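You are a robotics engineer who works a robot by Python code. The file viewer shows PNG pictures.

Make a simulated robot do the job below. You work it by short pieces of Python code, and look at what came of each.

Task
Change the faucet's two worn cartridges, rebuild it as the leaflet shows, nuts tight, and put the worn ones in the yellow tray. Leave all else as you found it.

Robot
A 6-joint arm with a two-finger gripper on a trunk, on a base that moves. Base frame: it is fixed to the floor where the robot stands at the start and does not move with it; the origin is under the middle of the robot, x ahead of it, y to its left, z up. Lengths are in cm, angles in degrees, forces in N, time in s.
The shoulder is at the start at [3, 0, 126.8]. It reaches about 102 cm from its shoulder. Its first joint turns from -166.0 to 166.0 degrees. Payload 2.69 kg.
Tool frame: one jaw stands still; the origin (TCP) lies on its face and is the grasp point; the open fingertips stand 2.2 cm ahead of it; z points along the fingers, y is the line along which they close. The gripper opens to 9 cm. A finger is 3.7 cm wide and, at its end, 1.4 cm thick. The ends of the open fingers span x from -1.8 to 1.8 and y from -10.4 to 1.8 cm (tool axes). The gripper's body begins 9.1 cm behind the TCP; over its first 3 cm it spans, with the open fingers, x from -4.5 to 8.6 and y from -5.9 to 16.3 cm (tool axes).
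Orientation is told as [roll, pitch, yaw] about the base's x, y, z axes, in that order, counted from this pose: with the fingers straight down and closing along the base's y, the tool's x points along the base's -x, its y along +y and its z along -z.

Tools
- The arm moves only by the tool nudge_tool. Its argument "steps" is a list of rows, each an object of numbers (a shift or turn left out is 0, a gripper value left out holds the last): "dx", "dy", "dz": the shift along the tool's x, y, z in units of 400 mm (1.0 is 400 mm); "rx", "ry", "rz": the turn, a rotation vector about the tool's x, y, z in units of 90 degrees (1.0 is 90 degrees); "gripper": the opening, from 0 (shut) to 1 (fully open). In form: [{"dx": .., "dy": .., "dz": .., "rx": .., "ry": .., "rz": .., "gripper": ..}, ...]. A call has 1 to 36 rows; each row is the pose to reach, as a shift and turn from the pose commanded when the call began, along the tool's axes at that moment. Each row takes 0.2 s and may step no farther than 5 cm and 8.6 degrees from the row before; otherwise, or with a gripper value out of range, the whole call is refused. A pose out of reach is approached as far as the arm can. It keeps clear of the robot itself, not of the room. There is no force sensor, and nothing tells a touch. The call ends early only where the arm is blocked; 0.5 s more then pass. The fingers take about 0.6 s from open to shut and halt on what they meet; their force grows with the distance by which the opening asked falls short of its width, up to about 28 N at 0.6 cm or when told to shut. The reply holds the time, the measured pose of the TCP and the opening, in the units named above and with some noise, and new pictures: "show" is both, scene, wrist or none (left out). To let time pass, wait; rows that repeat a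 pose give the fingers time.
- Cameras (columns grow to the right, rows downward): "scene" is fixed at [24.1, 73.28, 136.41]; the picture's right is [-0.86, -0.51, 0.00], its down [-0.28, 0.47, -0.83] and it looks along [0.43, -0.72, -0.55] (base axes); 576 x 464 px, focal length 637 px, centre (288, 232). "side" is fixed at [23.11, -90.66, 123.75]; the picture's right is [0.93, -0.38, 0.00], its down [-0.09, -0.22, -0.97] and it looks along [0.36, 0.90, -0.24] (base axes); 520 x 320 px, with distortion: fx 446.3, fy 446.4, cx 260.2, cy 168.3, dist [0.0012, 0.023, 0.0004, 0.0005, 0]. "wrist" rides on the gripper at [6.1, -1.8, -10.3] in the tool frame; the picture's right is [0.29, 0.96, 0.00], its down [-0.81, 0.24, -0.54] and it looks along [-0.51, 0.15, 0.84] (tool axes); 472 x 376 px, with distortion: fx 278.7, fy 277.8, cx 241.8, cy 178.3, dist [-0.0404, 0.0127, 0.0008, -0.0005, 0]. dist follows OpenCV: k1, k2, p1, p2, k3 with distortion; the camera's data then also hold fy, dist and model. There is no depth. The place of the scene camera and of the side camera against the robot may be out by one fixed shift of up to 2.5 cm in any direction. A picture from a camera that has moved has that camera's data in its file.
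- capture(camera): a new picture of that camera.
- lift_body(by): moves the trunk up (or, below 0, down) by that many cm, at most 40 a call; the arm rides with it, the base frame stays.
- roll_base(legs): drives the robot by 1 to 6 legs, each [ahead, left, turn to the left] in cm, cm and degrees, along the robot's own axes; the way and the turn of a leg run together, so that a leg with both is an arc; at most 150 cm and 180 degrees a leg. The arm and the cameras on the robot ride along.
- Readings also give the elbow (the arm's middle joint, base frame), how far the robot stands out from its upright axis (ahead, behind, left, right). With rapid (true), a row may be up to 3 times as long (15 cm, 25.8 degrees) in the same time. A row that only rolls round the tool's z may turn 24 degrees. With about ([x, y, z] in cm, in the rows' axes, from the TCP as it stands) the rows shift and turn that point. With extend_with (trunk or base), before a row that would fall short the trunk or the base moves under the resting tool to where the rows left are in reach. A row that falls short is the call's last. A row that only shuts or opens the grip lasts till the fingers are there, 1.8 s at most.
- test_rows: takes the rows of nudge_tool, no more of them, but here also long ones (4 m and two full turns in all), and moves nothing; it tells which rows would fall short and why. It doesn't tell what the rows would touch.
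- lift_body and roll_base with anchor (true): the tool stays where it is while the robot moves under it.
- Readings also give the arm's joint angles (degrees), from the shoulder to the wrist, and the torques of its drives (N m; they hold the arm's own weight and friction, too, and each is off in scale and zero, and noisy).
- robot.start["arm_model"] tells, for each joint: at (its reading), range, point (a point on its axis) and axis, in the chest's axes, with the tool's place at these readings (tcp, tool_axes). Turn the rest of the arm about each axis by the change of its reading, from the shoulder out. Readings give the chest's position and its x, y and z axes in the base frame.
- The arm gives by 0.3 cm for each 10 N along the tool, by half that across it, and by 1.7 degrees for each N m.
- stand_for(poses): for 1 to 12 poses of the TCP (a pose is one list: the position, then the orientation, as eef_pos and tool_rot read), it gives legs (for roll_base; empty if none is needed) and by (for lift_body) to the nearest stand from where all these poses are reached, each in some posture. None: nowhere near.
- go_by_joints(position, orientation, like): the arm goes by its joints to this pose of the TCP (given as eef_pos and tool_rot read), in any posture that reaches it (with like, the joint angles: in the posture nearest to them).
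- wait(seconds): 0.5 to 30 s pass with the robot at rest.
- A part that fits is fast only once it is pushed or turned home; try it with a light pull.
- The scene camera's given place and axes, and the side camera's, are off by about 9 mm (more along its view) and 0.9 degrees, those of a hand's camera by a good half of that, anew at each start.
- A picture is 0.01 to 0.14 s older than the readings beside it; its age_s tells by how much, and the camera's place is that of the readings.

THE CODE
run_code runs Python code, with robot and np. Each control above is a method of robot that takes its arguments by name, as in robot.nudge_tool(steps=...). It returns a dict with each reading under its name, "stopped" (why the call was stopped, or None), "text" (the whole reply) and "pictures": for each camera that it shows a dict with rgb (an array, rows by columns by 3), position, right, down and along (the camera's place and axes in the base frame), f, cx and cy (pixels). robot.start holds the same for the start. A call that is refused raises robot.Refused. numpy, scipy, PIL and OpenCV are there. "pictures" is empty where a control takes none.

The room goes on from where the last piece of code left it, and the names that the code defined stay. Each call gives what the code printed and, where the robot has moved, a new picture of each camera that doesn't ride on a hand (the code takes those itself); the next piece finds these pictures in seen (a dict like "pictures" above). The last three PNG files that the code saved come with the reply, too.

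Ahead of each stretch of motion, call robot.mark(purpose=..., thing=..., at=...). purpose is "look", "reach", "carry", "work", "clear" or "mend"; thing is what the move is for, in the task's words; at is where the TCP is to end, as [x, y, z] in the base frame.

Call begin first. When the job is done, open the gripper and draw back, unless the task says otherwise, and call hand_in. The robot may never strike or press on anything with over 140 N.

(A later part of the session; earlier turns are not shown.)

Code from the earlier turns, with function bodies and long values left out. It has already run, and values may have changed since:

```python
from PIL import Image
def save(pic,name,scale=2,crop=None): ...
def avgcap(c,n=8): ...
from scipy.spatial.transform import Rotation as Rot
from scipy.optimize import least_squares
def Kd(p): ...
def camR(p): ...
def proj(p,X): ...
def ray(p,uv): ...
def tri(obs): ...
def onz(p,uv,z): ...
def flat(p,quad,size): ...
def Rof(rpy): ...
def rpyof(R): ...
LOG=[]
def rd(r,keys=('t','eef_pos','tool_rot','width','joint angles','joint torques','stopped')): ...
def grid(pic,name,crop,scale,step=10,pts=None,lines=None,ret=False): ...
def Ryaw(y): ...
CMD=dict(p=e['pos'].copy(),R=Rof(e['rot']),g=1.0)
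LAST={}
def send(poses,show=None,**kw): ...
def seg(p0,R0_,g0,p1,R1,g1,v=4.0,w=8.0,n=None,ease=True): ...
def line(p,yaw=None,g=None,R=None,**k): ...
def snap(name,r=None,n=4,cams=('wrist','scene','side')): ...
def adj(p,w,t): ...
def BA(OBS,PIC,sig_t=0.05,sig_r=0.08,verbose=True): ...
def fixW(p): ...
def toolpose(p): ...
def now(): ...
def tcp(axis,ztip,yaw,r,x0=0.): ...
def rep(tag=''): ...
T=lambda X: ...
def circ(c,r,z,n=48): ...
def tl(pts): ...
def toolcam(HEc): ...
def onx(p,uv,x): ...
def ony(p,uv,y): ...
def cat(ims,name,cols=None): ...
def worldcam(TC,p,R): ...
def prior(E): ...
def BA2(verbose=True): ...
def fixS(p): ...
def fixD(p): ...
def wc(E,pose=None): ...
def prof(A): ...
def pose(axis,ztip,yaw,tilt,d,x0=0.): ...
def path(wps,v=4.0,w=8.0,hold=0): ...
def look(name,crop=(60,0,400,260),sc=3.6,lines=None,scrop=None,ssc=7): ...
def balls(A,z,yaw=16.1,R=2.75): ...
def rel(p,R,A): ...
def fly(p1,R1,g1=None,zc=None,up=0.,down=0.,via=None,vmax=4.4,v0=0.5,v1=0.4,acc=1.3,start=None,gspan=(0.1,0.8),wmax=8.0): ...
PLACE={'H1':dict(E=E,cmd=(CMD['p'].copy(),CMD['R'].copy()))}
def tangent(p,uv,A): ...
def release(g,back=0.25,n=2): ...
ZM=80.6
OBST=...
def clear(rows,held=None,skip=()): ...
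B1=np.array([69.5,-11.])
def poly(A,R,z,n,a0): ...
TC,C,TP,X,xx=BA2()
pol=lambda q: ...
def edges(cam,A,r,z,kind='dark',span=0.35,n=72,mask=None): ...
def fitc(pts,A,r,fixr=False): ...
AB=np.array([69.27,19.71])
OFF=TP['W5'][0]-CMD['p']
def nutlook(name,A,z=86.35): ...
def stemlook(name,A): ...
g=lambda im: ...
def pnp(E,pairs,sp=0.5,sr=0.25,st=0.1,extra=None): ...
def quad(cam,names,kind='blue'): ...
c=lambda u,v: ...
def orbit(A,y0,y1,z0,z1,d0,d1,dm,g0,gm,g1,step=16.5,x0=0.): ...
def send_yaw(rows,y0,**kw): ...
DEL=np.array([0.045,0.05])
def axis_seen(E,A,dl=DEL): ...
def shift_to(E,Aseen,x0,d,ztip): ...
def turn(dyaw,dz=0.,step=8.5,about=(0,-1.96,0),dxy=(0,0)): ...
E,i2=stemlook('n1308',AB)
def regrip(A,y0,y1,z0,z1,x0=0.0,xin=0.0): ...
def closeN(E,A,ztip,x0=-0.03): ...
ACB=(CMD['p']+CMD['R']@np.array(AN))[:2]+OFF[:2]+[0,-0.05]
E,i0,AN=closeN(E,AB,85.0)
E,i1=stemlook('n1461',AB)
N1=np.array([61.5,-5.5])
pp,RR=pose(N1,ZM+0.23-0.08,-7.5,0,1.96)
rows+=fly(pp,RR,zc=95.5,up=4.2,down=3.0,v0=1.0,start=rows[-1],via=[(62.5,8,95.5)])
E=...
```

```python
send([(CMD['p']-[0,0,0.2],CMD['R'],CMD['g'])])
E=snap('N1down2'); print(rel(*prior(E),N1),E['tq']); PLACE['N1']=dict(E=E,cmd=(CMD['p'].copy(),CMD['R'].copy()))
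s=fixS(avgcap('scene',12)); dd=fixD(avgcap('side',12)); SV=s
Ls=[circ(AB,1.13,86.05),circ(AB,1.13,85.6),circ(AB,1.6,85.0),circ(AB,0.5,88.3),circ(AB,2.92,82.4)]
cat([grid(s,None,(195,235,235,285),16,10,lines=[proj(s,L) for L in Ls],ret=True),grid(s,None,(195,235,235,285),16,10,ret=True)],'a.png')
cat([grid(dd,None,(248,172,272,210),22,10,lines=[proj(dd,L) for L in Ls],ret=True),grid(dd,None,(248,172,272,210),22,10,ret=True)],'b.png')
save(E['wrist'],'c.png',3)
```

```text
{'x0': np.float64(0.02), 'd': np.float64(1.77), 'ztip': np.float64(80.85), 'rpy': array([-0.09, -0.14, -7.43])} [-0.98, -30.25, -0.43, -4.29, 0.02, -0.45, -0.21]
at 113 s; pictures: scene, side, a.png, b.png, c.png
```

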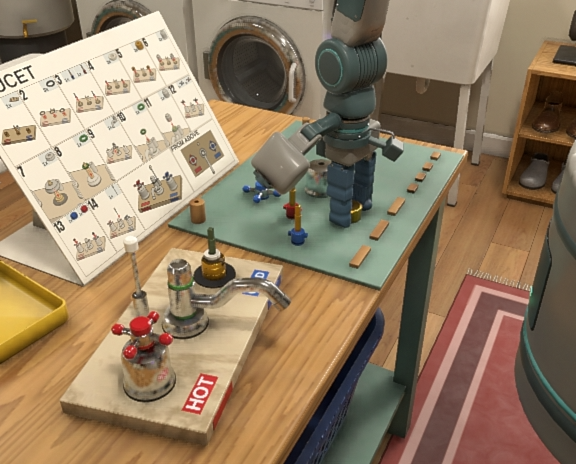

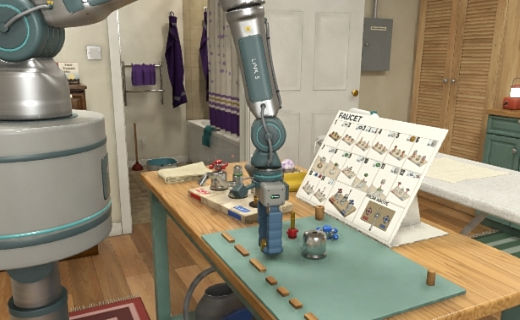

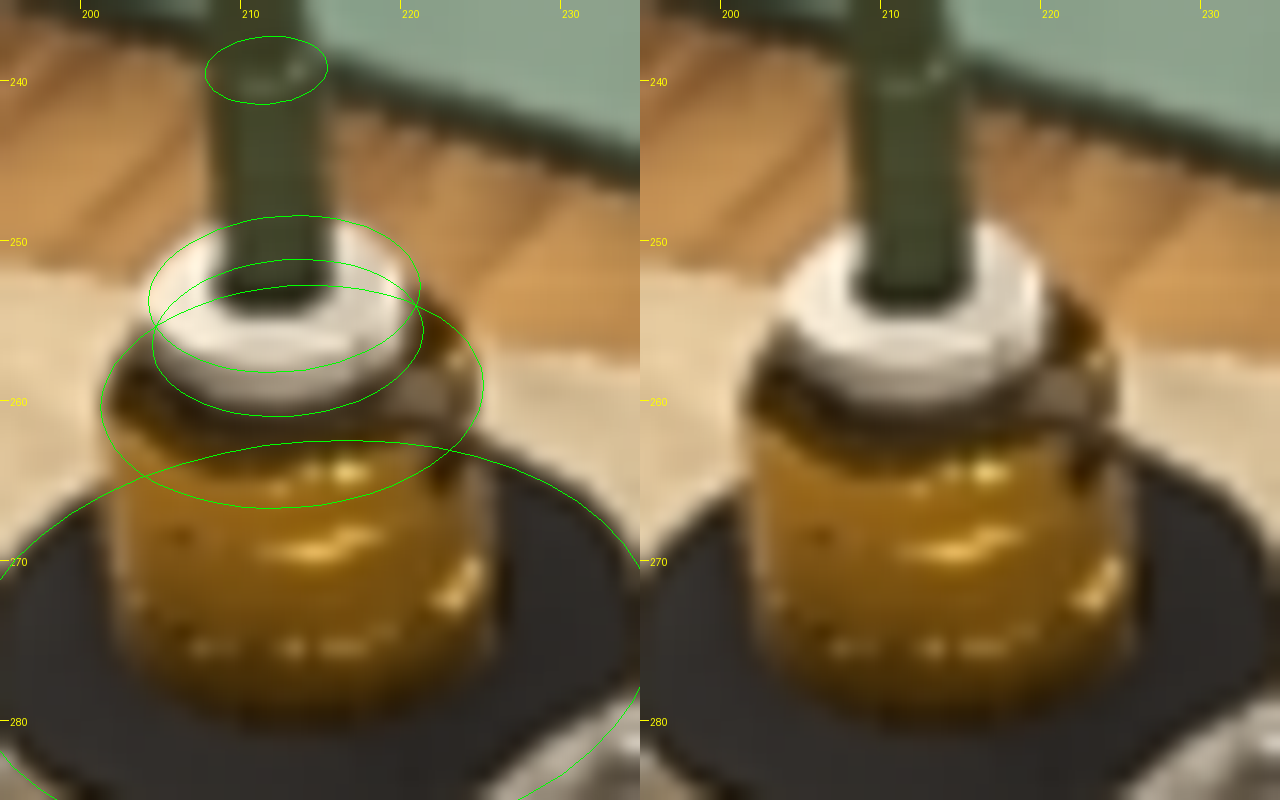

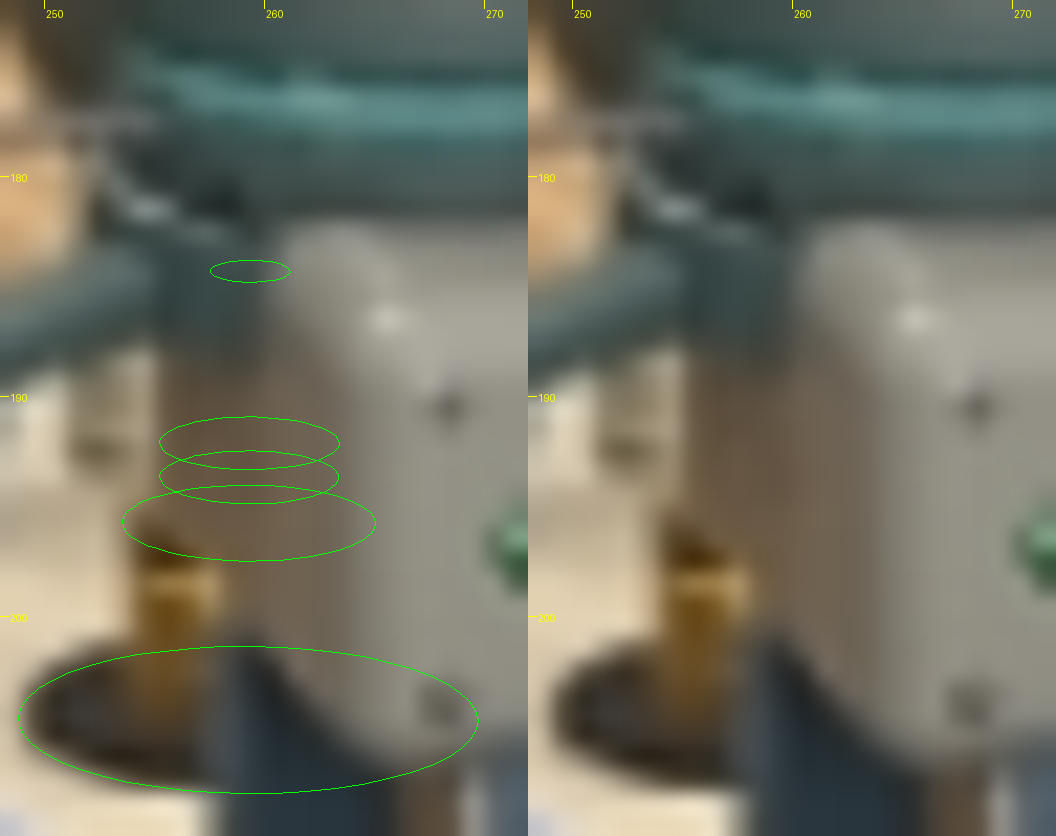

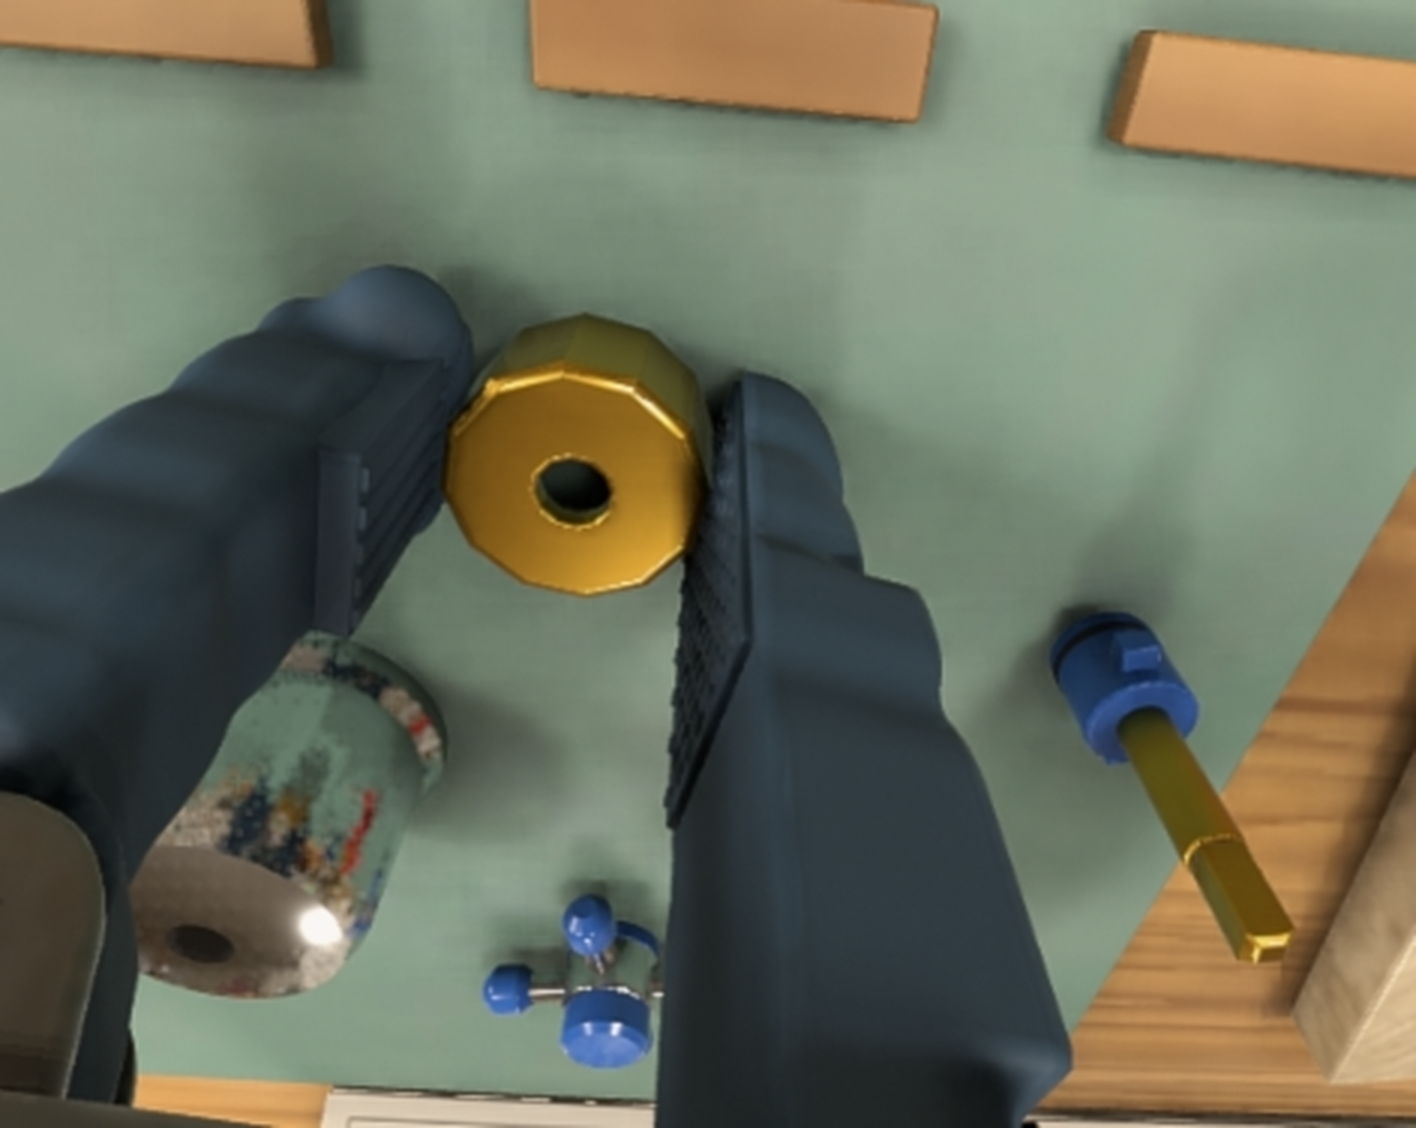

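```python
by=lambda n:[e_ for e_ in LOG if e_['name']==n][-1]
def capsule_lines(cam,p,R,yc,zc,hl,r):
    out=[]
    for sx in (hl,-hl):
        c0=p+R@np.array([sx,yc,zc]); v=c0-cam['position']; v/=np.linalg.norm(v); a=np.cross(v,[0.3,0.2,0.9]); a/=np.linalg.norm(a); b=np.cross(v,a); t=np.linspace(0,2*np.pi,40)
        out.append(proj(cam,c0+r*(np.cos(t)[:,None]*a+np.sin(t)[:,None]*b)))
    return out
def fixed_lines(cam,p,R): return [proj(cam,np.array([[1.5,0,-2],[1.5,0,2.17],[-1.5,0,2.17],[-1.5,0,-2]])@R.T+p)]
ims=[]
for nm in ('n428','n30','n911','n648'):
    e_=by(nm); p,R=prior(e_); A_=axis_seen(e_,AB,dl=0); p=p+np.r_[AB-A_,0]; s=fixS(e_['scene'])
    ims.append(grid(s,None,(178,232,250,288),9,10,lines=capsule_lines(s,p,R,-4.85,0.85,1.3,0.8)+fixed_lines(s,p,R),ret=True))
cat(ims,'a.png',2)
ims=[]
for nm,yc in (('n428',-4.85),('abovecap',-4.2)):
    tc=dict(TC); tc['rgb']=by(nm)['wrist']['rgb']; ims.append(grid(tc,None,(80,70,200,200),5.5,10,lines=capsule_lines(tc,np.zeros(3),np.eye(3),yc,0.85,1.3,0.8),ret=True))
cat(ims,'b.png')
ims=[]
for nm in ('n30','n911','n428'):
    e_=by(nm); p,R=prior(e_); s=fixD(e_['side']); ims.append(grid(s,None,(235,175,283,210),13,10,lines=capsule_lines(s,p,R,-4.85,0.85,1.3,0.8)+fixed_lines(s,p,R),ret=True))
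cat(ims,'c.png',2)
```

```text
at 113 s; pictures: a.png, b.png, c.png
```

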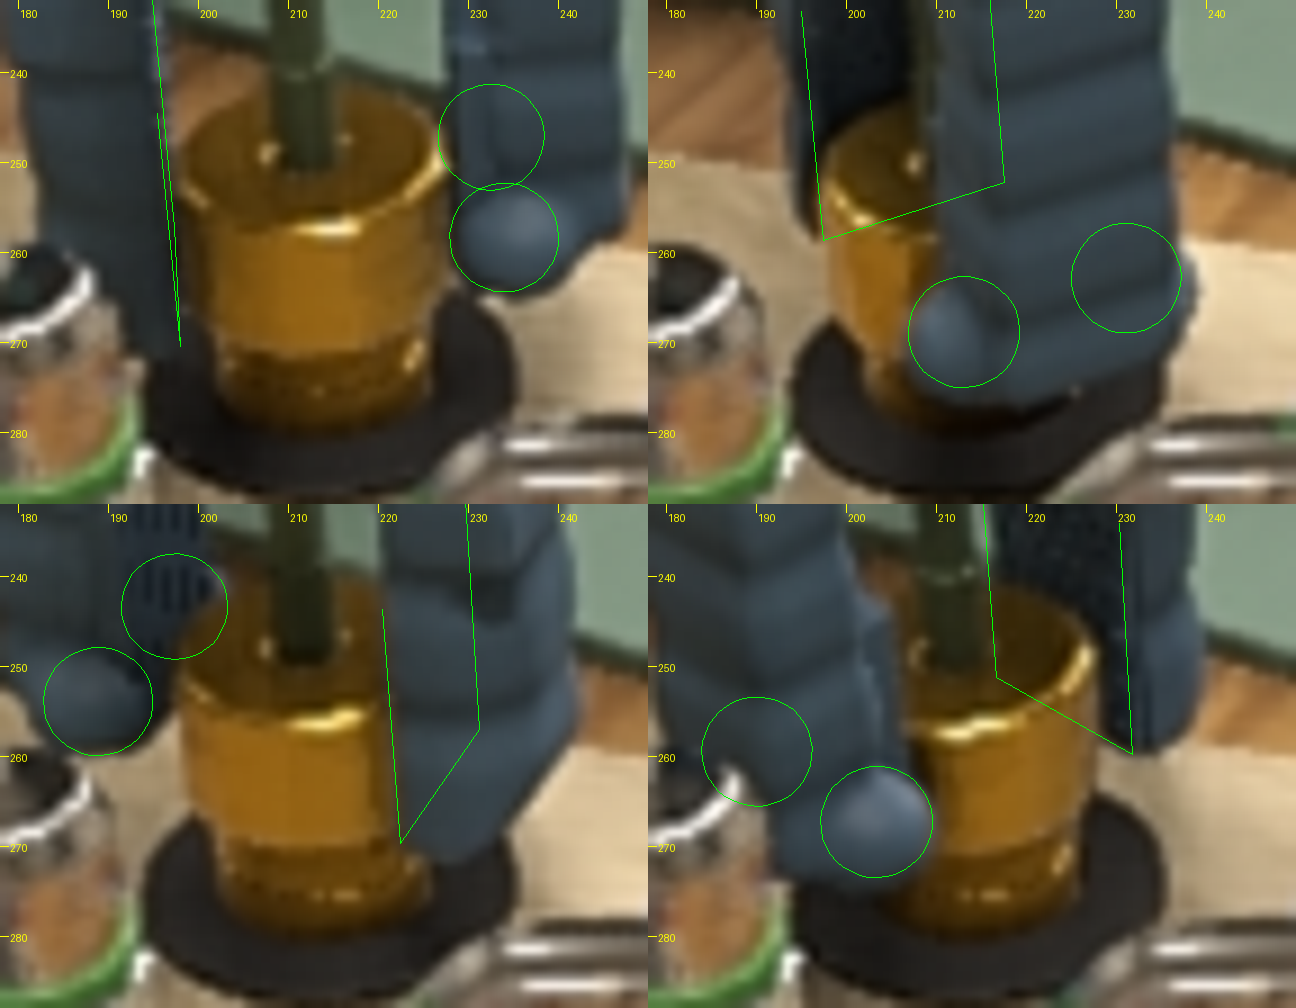

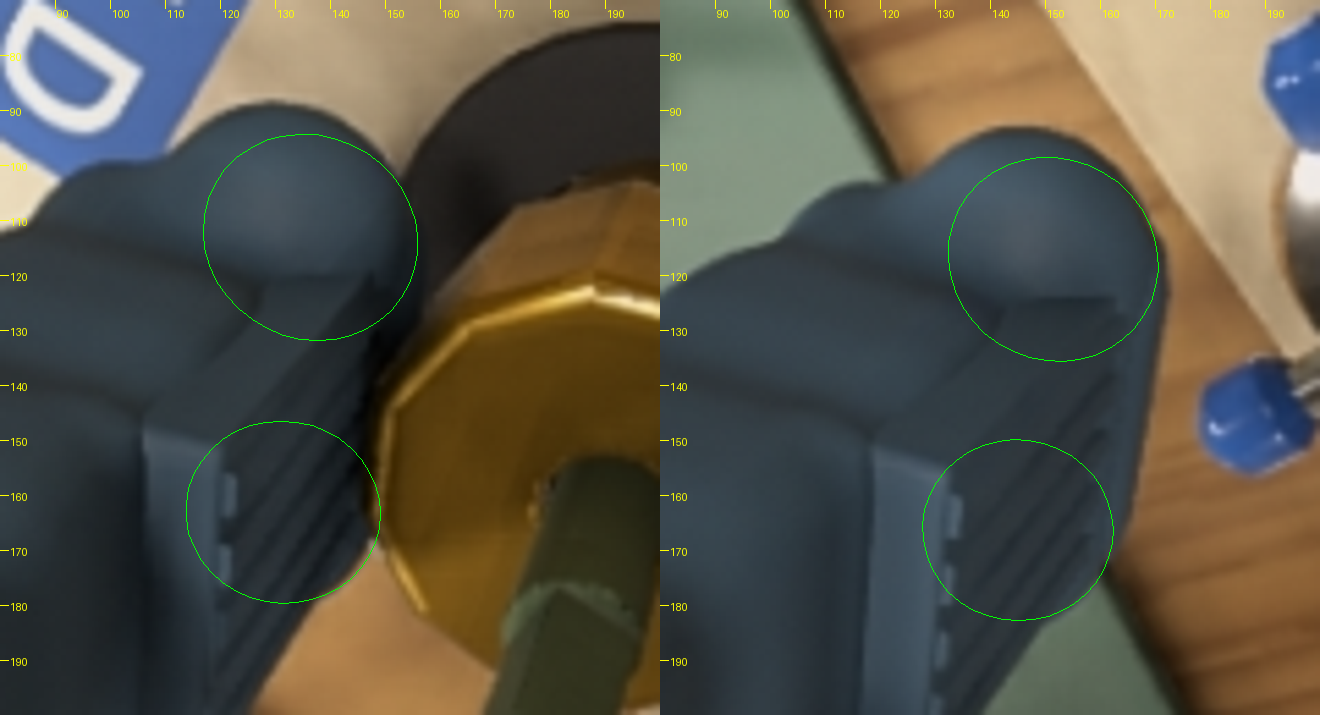

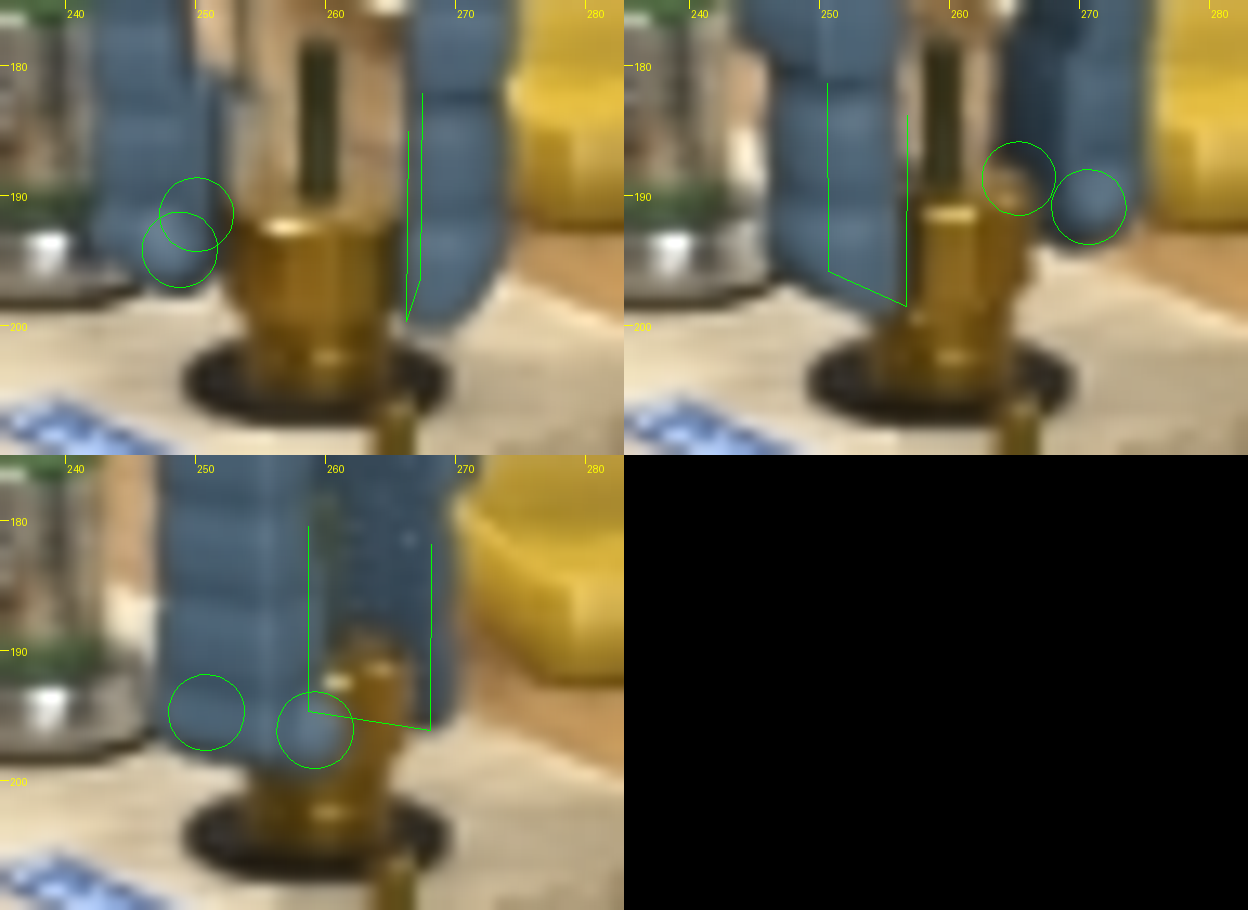

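```python
robot.mark(purpose='clear',thing='cold nut',at=list(CMD['p']+OFF+[0,0,3]))
rows=release(4.8,0.35); send(rows)
OBST['N1']=(*N1,2.1,83.0)
YW=16.5
pp,RR=pose(ACB,87.3,YW,8,1.9)
rows=fly(pp,RR,g1=3.5,zc=95.0,up=2.6,down=3.2,v0=0.8,gspan=(0.3,0.8),via=[(62.5,8,95)])
robot.mark(purpose='reach',thing='cold washer',at=list(pose(ACB,85.2,YW,8,1.25)[0]))
if clear(rows,skip=('N1','stemC'))>0.5:
    send(rows); E=look('aboveW',lines=[circ(AB,2.92,82.4)],crop=(130,40,290,210),sc=7); A_=axis_seen(E,AB,0); print(rel(*prior(E),A_),A_)
    cat([grid(fixD(E['side']),None,(245,170,275,210),20,10,ret=True),grid(fixS(E['scene']),None,(325,190,375,240),14,10,ret=True)],'c.png')
```

```text
rows 14 gaps {}
aboveW t 117.3 tool [68.89 21.35 89.5 ] [ 7.97  0.2  16.76] cmd+off [68.92 21.31 89.48] [ 8.   0.  16.5] d [-0.03  0.04  0.02] w 3.55 tq [-0.44, -34.29, -0.05, -5.32, -0.03, -0.24, -0.19]
{'x0': np.float64(0.02), 'd': np.float64(2.1), 'ztip': np.float64(87.32), 'rpy': array([ 7.97,  0.2 , 16.76])} [69.38 19.63]
at 117 s; pictures: scene, side, a.png, b.png, c.png
```

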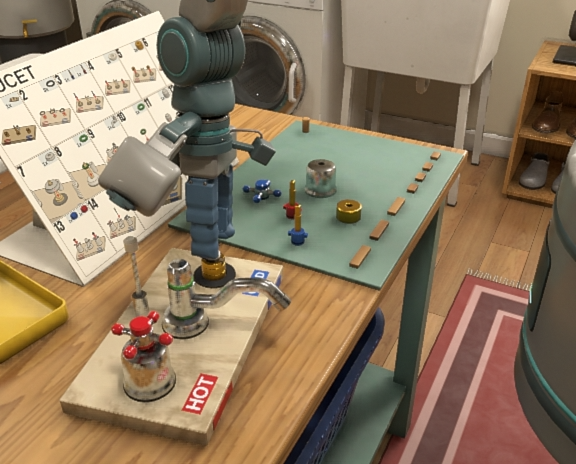

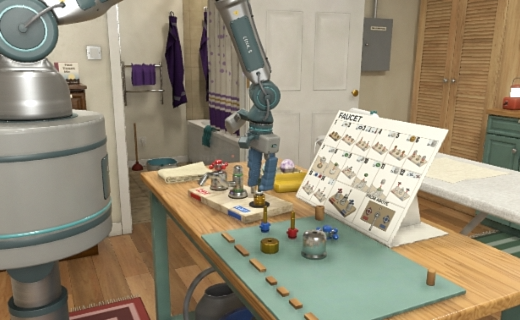

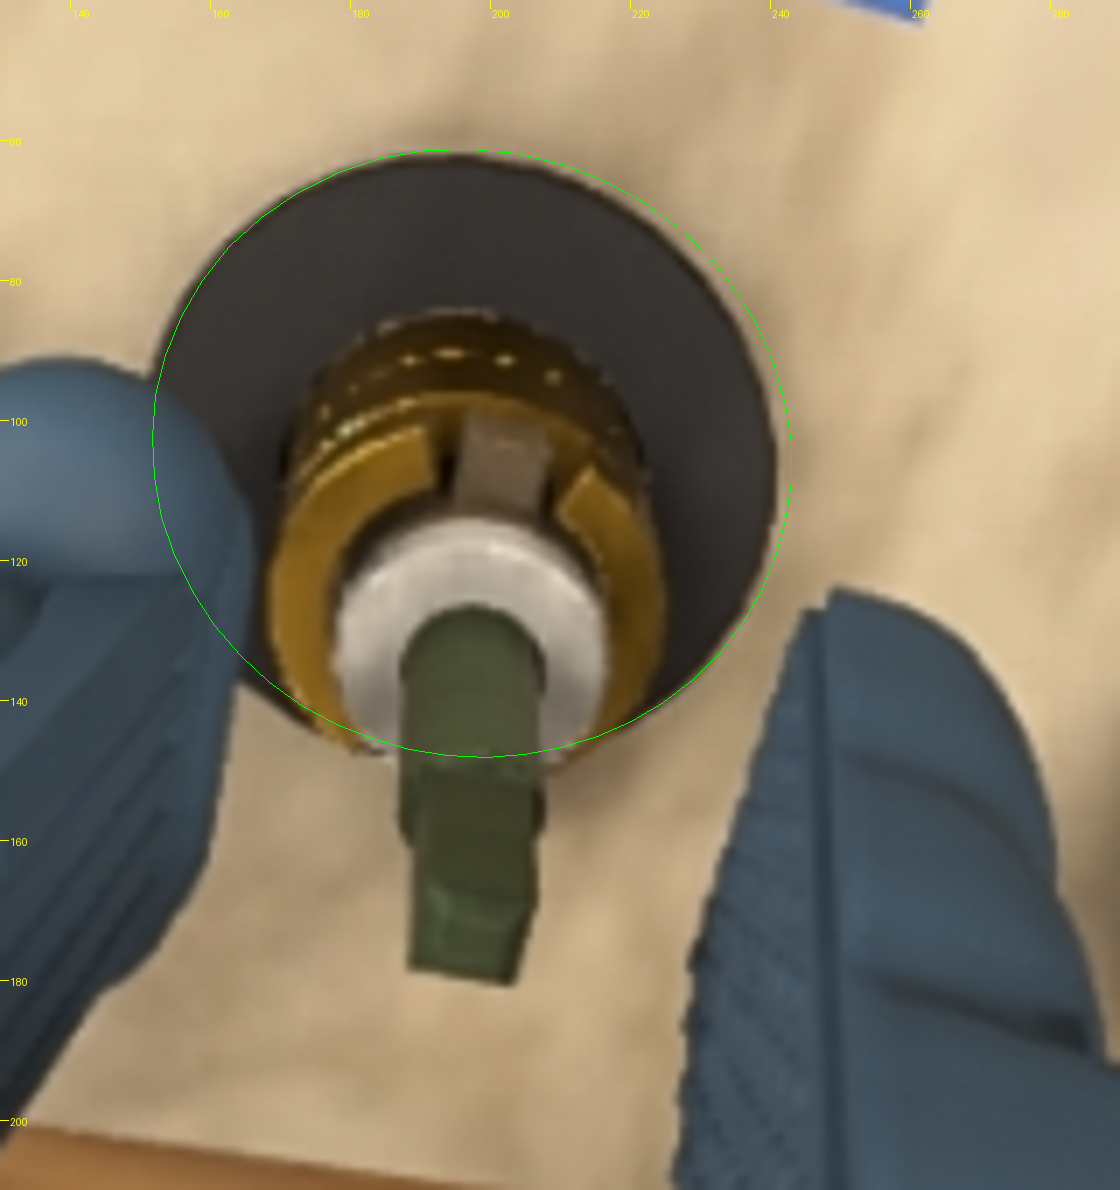

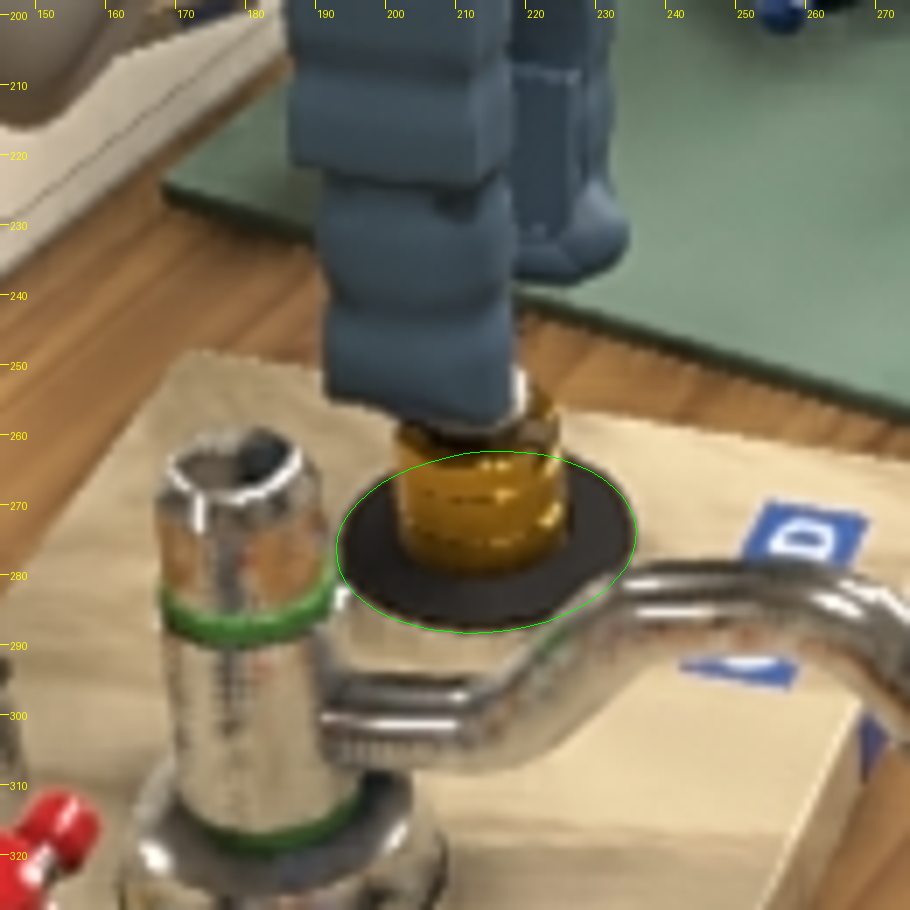

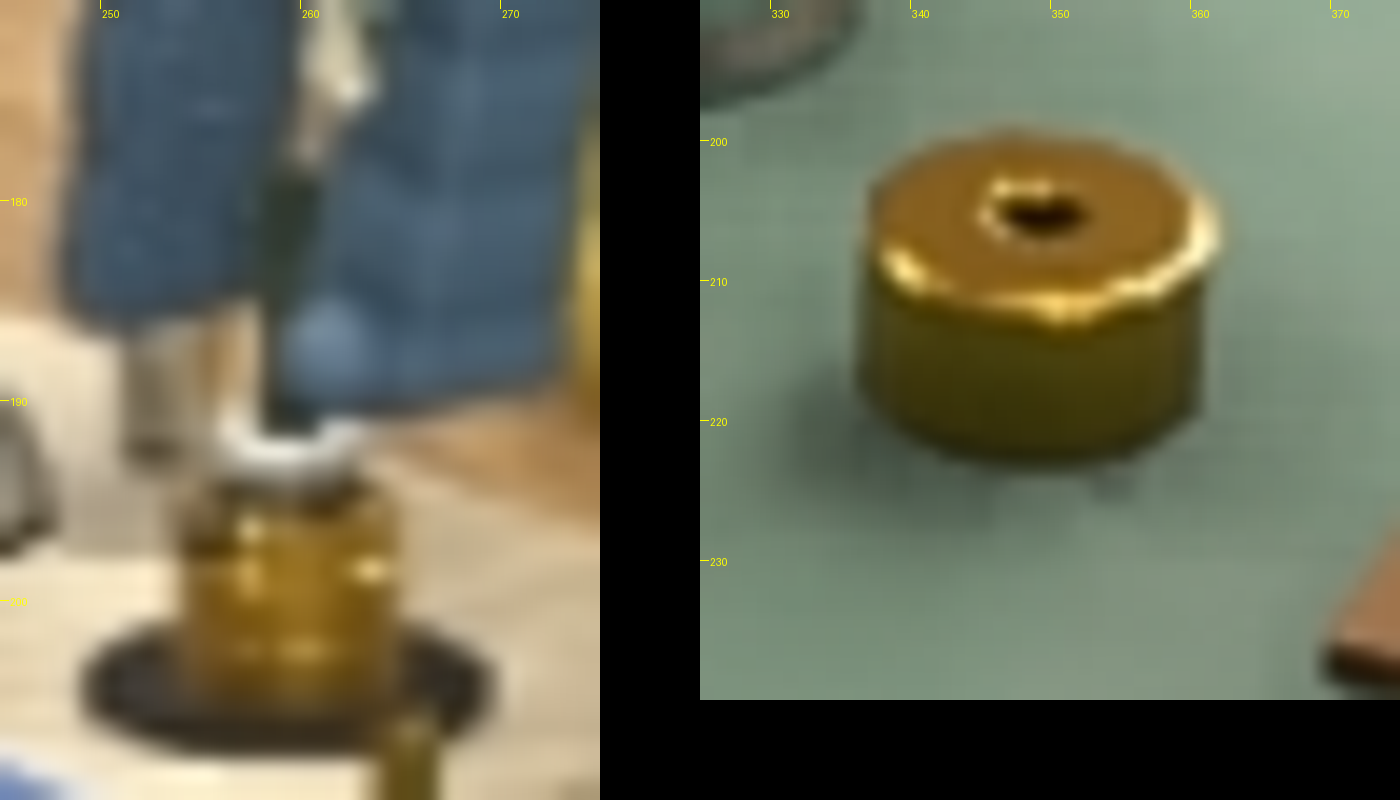

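```python
EW=E; w=wc(E); c=lambda u,v:(130+u/7,40+v/7)
rim=[c(*q) for q in [(268,600),(285,520),(345,455),(405,424),(590,463),(640,515),(666,610),(648,700),(590,755),(290,690),(335,742)]]
wash=[c(*q) for q in [(334,660),(350,585),(400,535),(470,517),(550,540),(597,595),(608,660),(590,720),(345,720)]]
def fitring(cam,pts,z,A=None):
    Q=np.array([onz(cam,uv,z)[:2] for uv in pts]); s=least_squares(lambda x:np.hypot(*(Q-x[:2]).T)-x[2],np.r_[Q.mean(0),1]); return s.x
for z in (84.9,85.1,85.3): print('rim',z,fitring(w,rim,z)-np.r_[A_,0])
for z in (85.7,85.9,86.1): print('washer',z,fitring(w,wash,z)-np.r_[A_,0])
for z in (89.8,90.0): print('stem top',z,onz(w,c(470,940),z)[:2]-A_, [pol(onz(w,c(*q),z)[:2]-onz(w,c(470,940),z)[:2]) for q in [(408,968),(516,985),(530,908),(420,895)]])
print('slot',[pol(onz(w,c(*q),85.15)[:2]-A_) for q in [(428,425),(438,487),(590,463),(555,510)]],'lug',[pol(onz(w,c(*q),85.3)[:2]-A_) for q in [(464,428),(548,440),(455,505),(537,515)]])
dd=fixD(E['side']); s=SV; A2=AB+[0.02,0.0]
Ls=[circ(A2,1.02,86.1),circ(A2,1.02,85.65),circ(A2,1.58,85.15),circ(A2,2.92,82.4)]
cat([grid(dd,None,(245,183,275,210),22,10,lines=[proj(dd,L) for L in Ls],ret=True),grid(s,None,(197,243,229,272),21,10,lines=[proj(s,L) for L in Ls],ret=True)],'a.png')
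```

```text
rim 84.9 [0.14 0.11 1.65]
rim 85.1 [0.07 0.07 1.63]
rim 85.3 [-0.01  0.03  1.61]
washer 85.7 [0.11 0.1  1.11]
washer 85.9 [0.03 0.06 1.1 ]
washer 86.1 [-0.06  0.01  1.08]
stem top 89.8 [0.13 0.08] [(0.44, -32.9), (0.45, 68.3), (0.44, 151.4), (0.45, -109.3)]
stem top 90.0 [0.01 0.02] [(0.43, -32.9), (0.44, 68.3), (0.43, 151.4), (0.44, -109.3)]
slot [(1.54, -140.7), (1.04, -139.4), (1.58, 171.1), (1.1, 169.4)] lug [(1.55, -150.9), (1.6, -174.3), (0.93, -146.2), (1.03, 176.2)]
at 117 s; pictures: a.png
```

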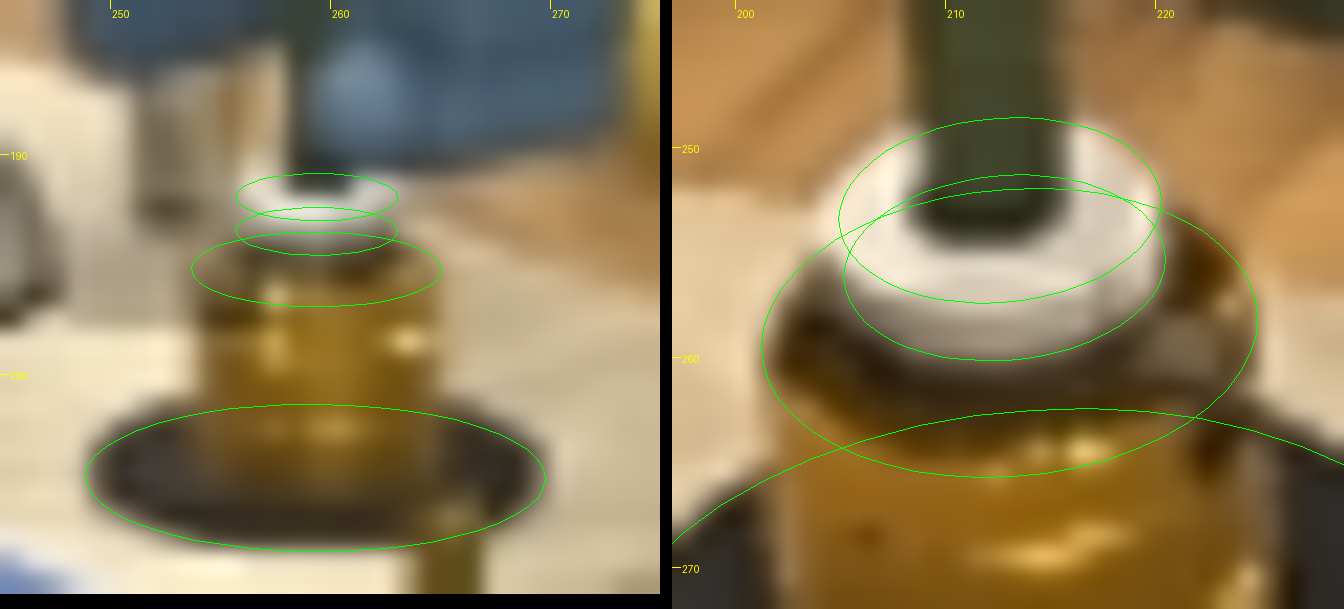

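```python
def goseen(E,A,x0,d,ztip,dl=DEL):
    A_=axis_seen(E,A,dl); dv=shift_to(E,A_,x0,d,ztip); print('seen',rel(*prior(E),A_),'move',dv); return CMD['p']+dv
p1=goseen(E,AB,0.0,1.27,85.27); R=CMD['R']; yv=Ryaw(YW)[:,1]
rows=seg(CMD['p'],R,CMD['g'],p1+yv*0.3+[0,0,0.1],R,3.2/9,n=3)+[(p1,R,2.8/9),(p1,R,2.8/9)]
send(rows); E=look('preW',lines=[circ(AB,2.92,82.4)],crop=(140,60,290,230),sc=6.5); A_=axis_seen(E,AB); print(rel(*prior(E),A_),A_)
```

```text
seen {'x0': np.float64(-0.04), 'd': np.float64(2.06), 'ztip': np.float64(87.32), 'rpy': array([ 7.97,  0.2 , 16.76])} move [ 0.27 -0.74 -2.05]
preW t 118.5 tool [69.1  20.64 87.45] [ 8.02  0.13 16.77] cmd+off [69.18 20.57 87.43] [ 8.   0.  16.5] d [-0.09  0.07  0.02] w 2.8 tq [1.49, -32.18, -0.31, -5.4, -0.15, -0.7, -0.26]
{'x0': np.float64(0.0), 'd': np.float64(1.38), 'ztip': np.float64(85.27), 'rpy': array([ 8.02,  0.13, 16.77])} [69.4  19.61]
at 119 s; pictures: scene, side, a.png, b.png
```

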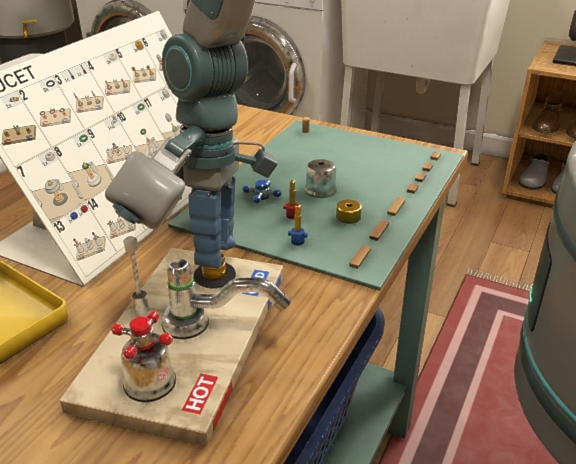

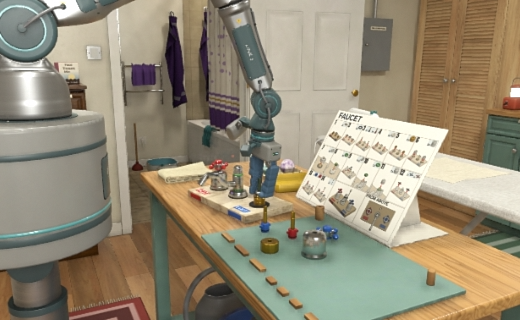

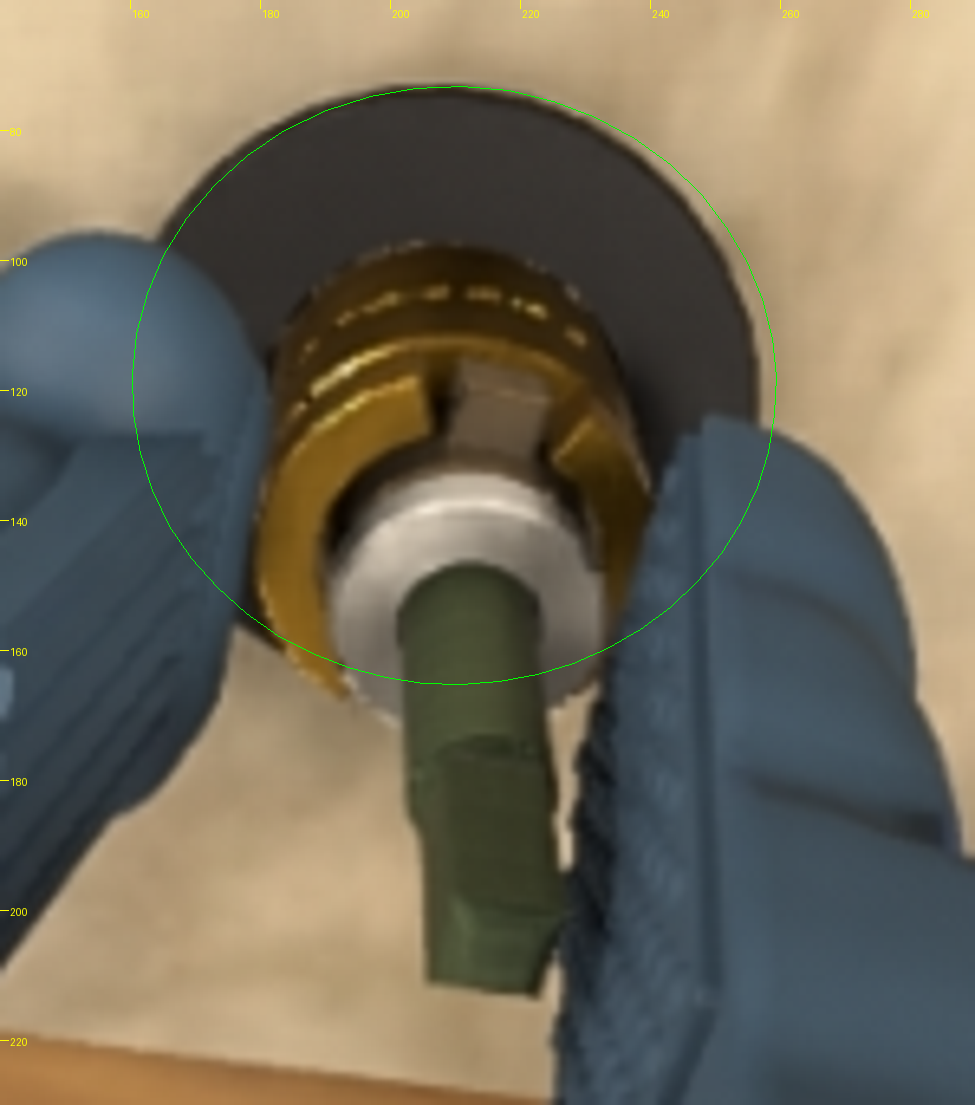

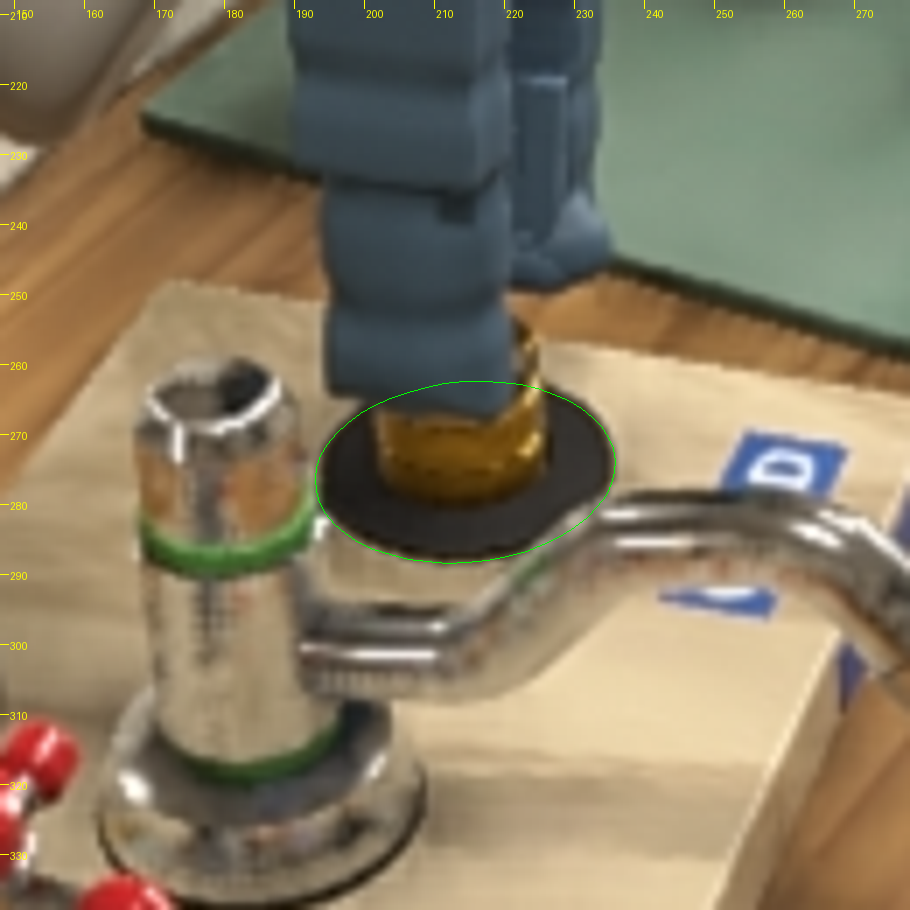

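```python
p,R=CMD['p'],CMD['R']
send([(p+[0,0,0.04],R,2.3/9),(p+[0,0,0.04],R,1.6/9),(p+[0,0,0.04],R,1.6/9)])
GW1=E=look('gripW',lines=[circ(AB,2.92,82.4)],crop=(140,60,290,230),sc=4.5); A_=axis_seen(E,AB); print(rel(*prior(E),A_),A_); ia=Image.open('a.png').copy()
robot.mark(purpose='work',thing='cold washer',at=list(CMD['p']+OFF+[0,0,5.3]))
send(seg(CMD['p'],R,CMD['g'],CMD['p']+[0,0,1.0],R,CMD['g'],n=4,ease=False))
E=look('pullW',lines=[circ(AB,2.92,82.4)],crop=(140,60,290,230),sc=4.5); A_=axis_seen(E,AB); print(rel(*prior(E),A_),A_); cat([ia,Image.open('a.png').copy()],'a.png')
```

```text
gripW t 119.9 tool [69.17 20.42 87.84] [ 7.67 -0.18 16.42] cmd+off [69.18 20.57 87.47] [ 8.   0.  16.5] d [-0.02 -0.15  0.37] w 1.63 tq [-2.29, -26.69, -0.24, -4.11, 0.04, -0.32, -0.24]
{'x0': np.float64(0.03), 'd': np.float64(1.08), 'ztip': np.float64(85.66), 'rpy': array([ 7.67, -0.18, 16.42])} [69.37 19.66]
pullW t 121.1 tool [69.13 20.55 88.35] [ 8.15  0.05 16.5 ] cmd+off [69.18 20.57 88.47] [ 8.   0.  16.5] d [-0.05 -0.02 -0.12] w 1.62 tq [-0.15, -33.56, -0.16, -5.43, 0.03, -0.1, -0.2]
{'x0': np.float64(-0.01), 'd': np.float64(1.15), 'ztip': np.float64(86.17), 'rpy': array([ 8.15,  0.05, 16.5 ])} [69.37 19.75]
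at 121 s; pictures: scene, side, b.png, a.png
```

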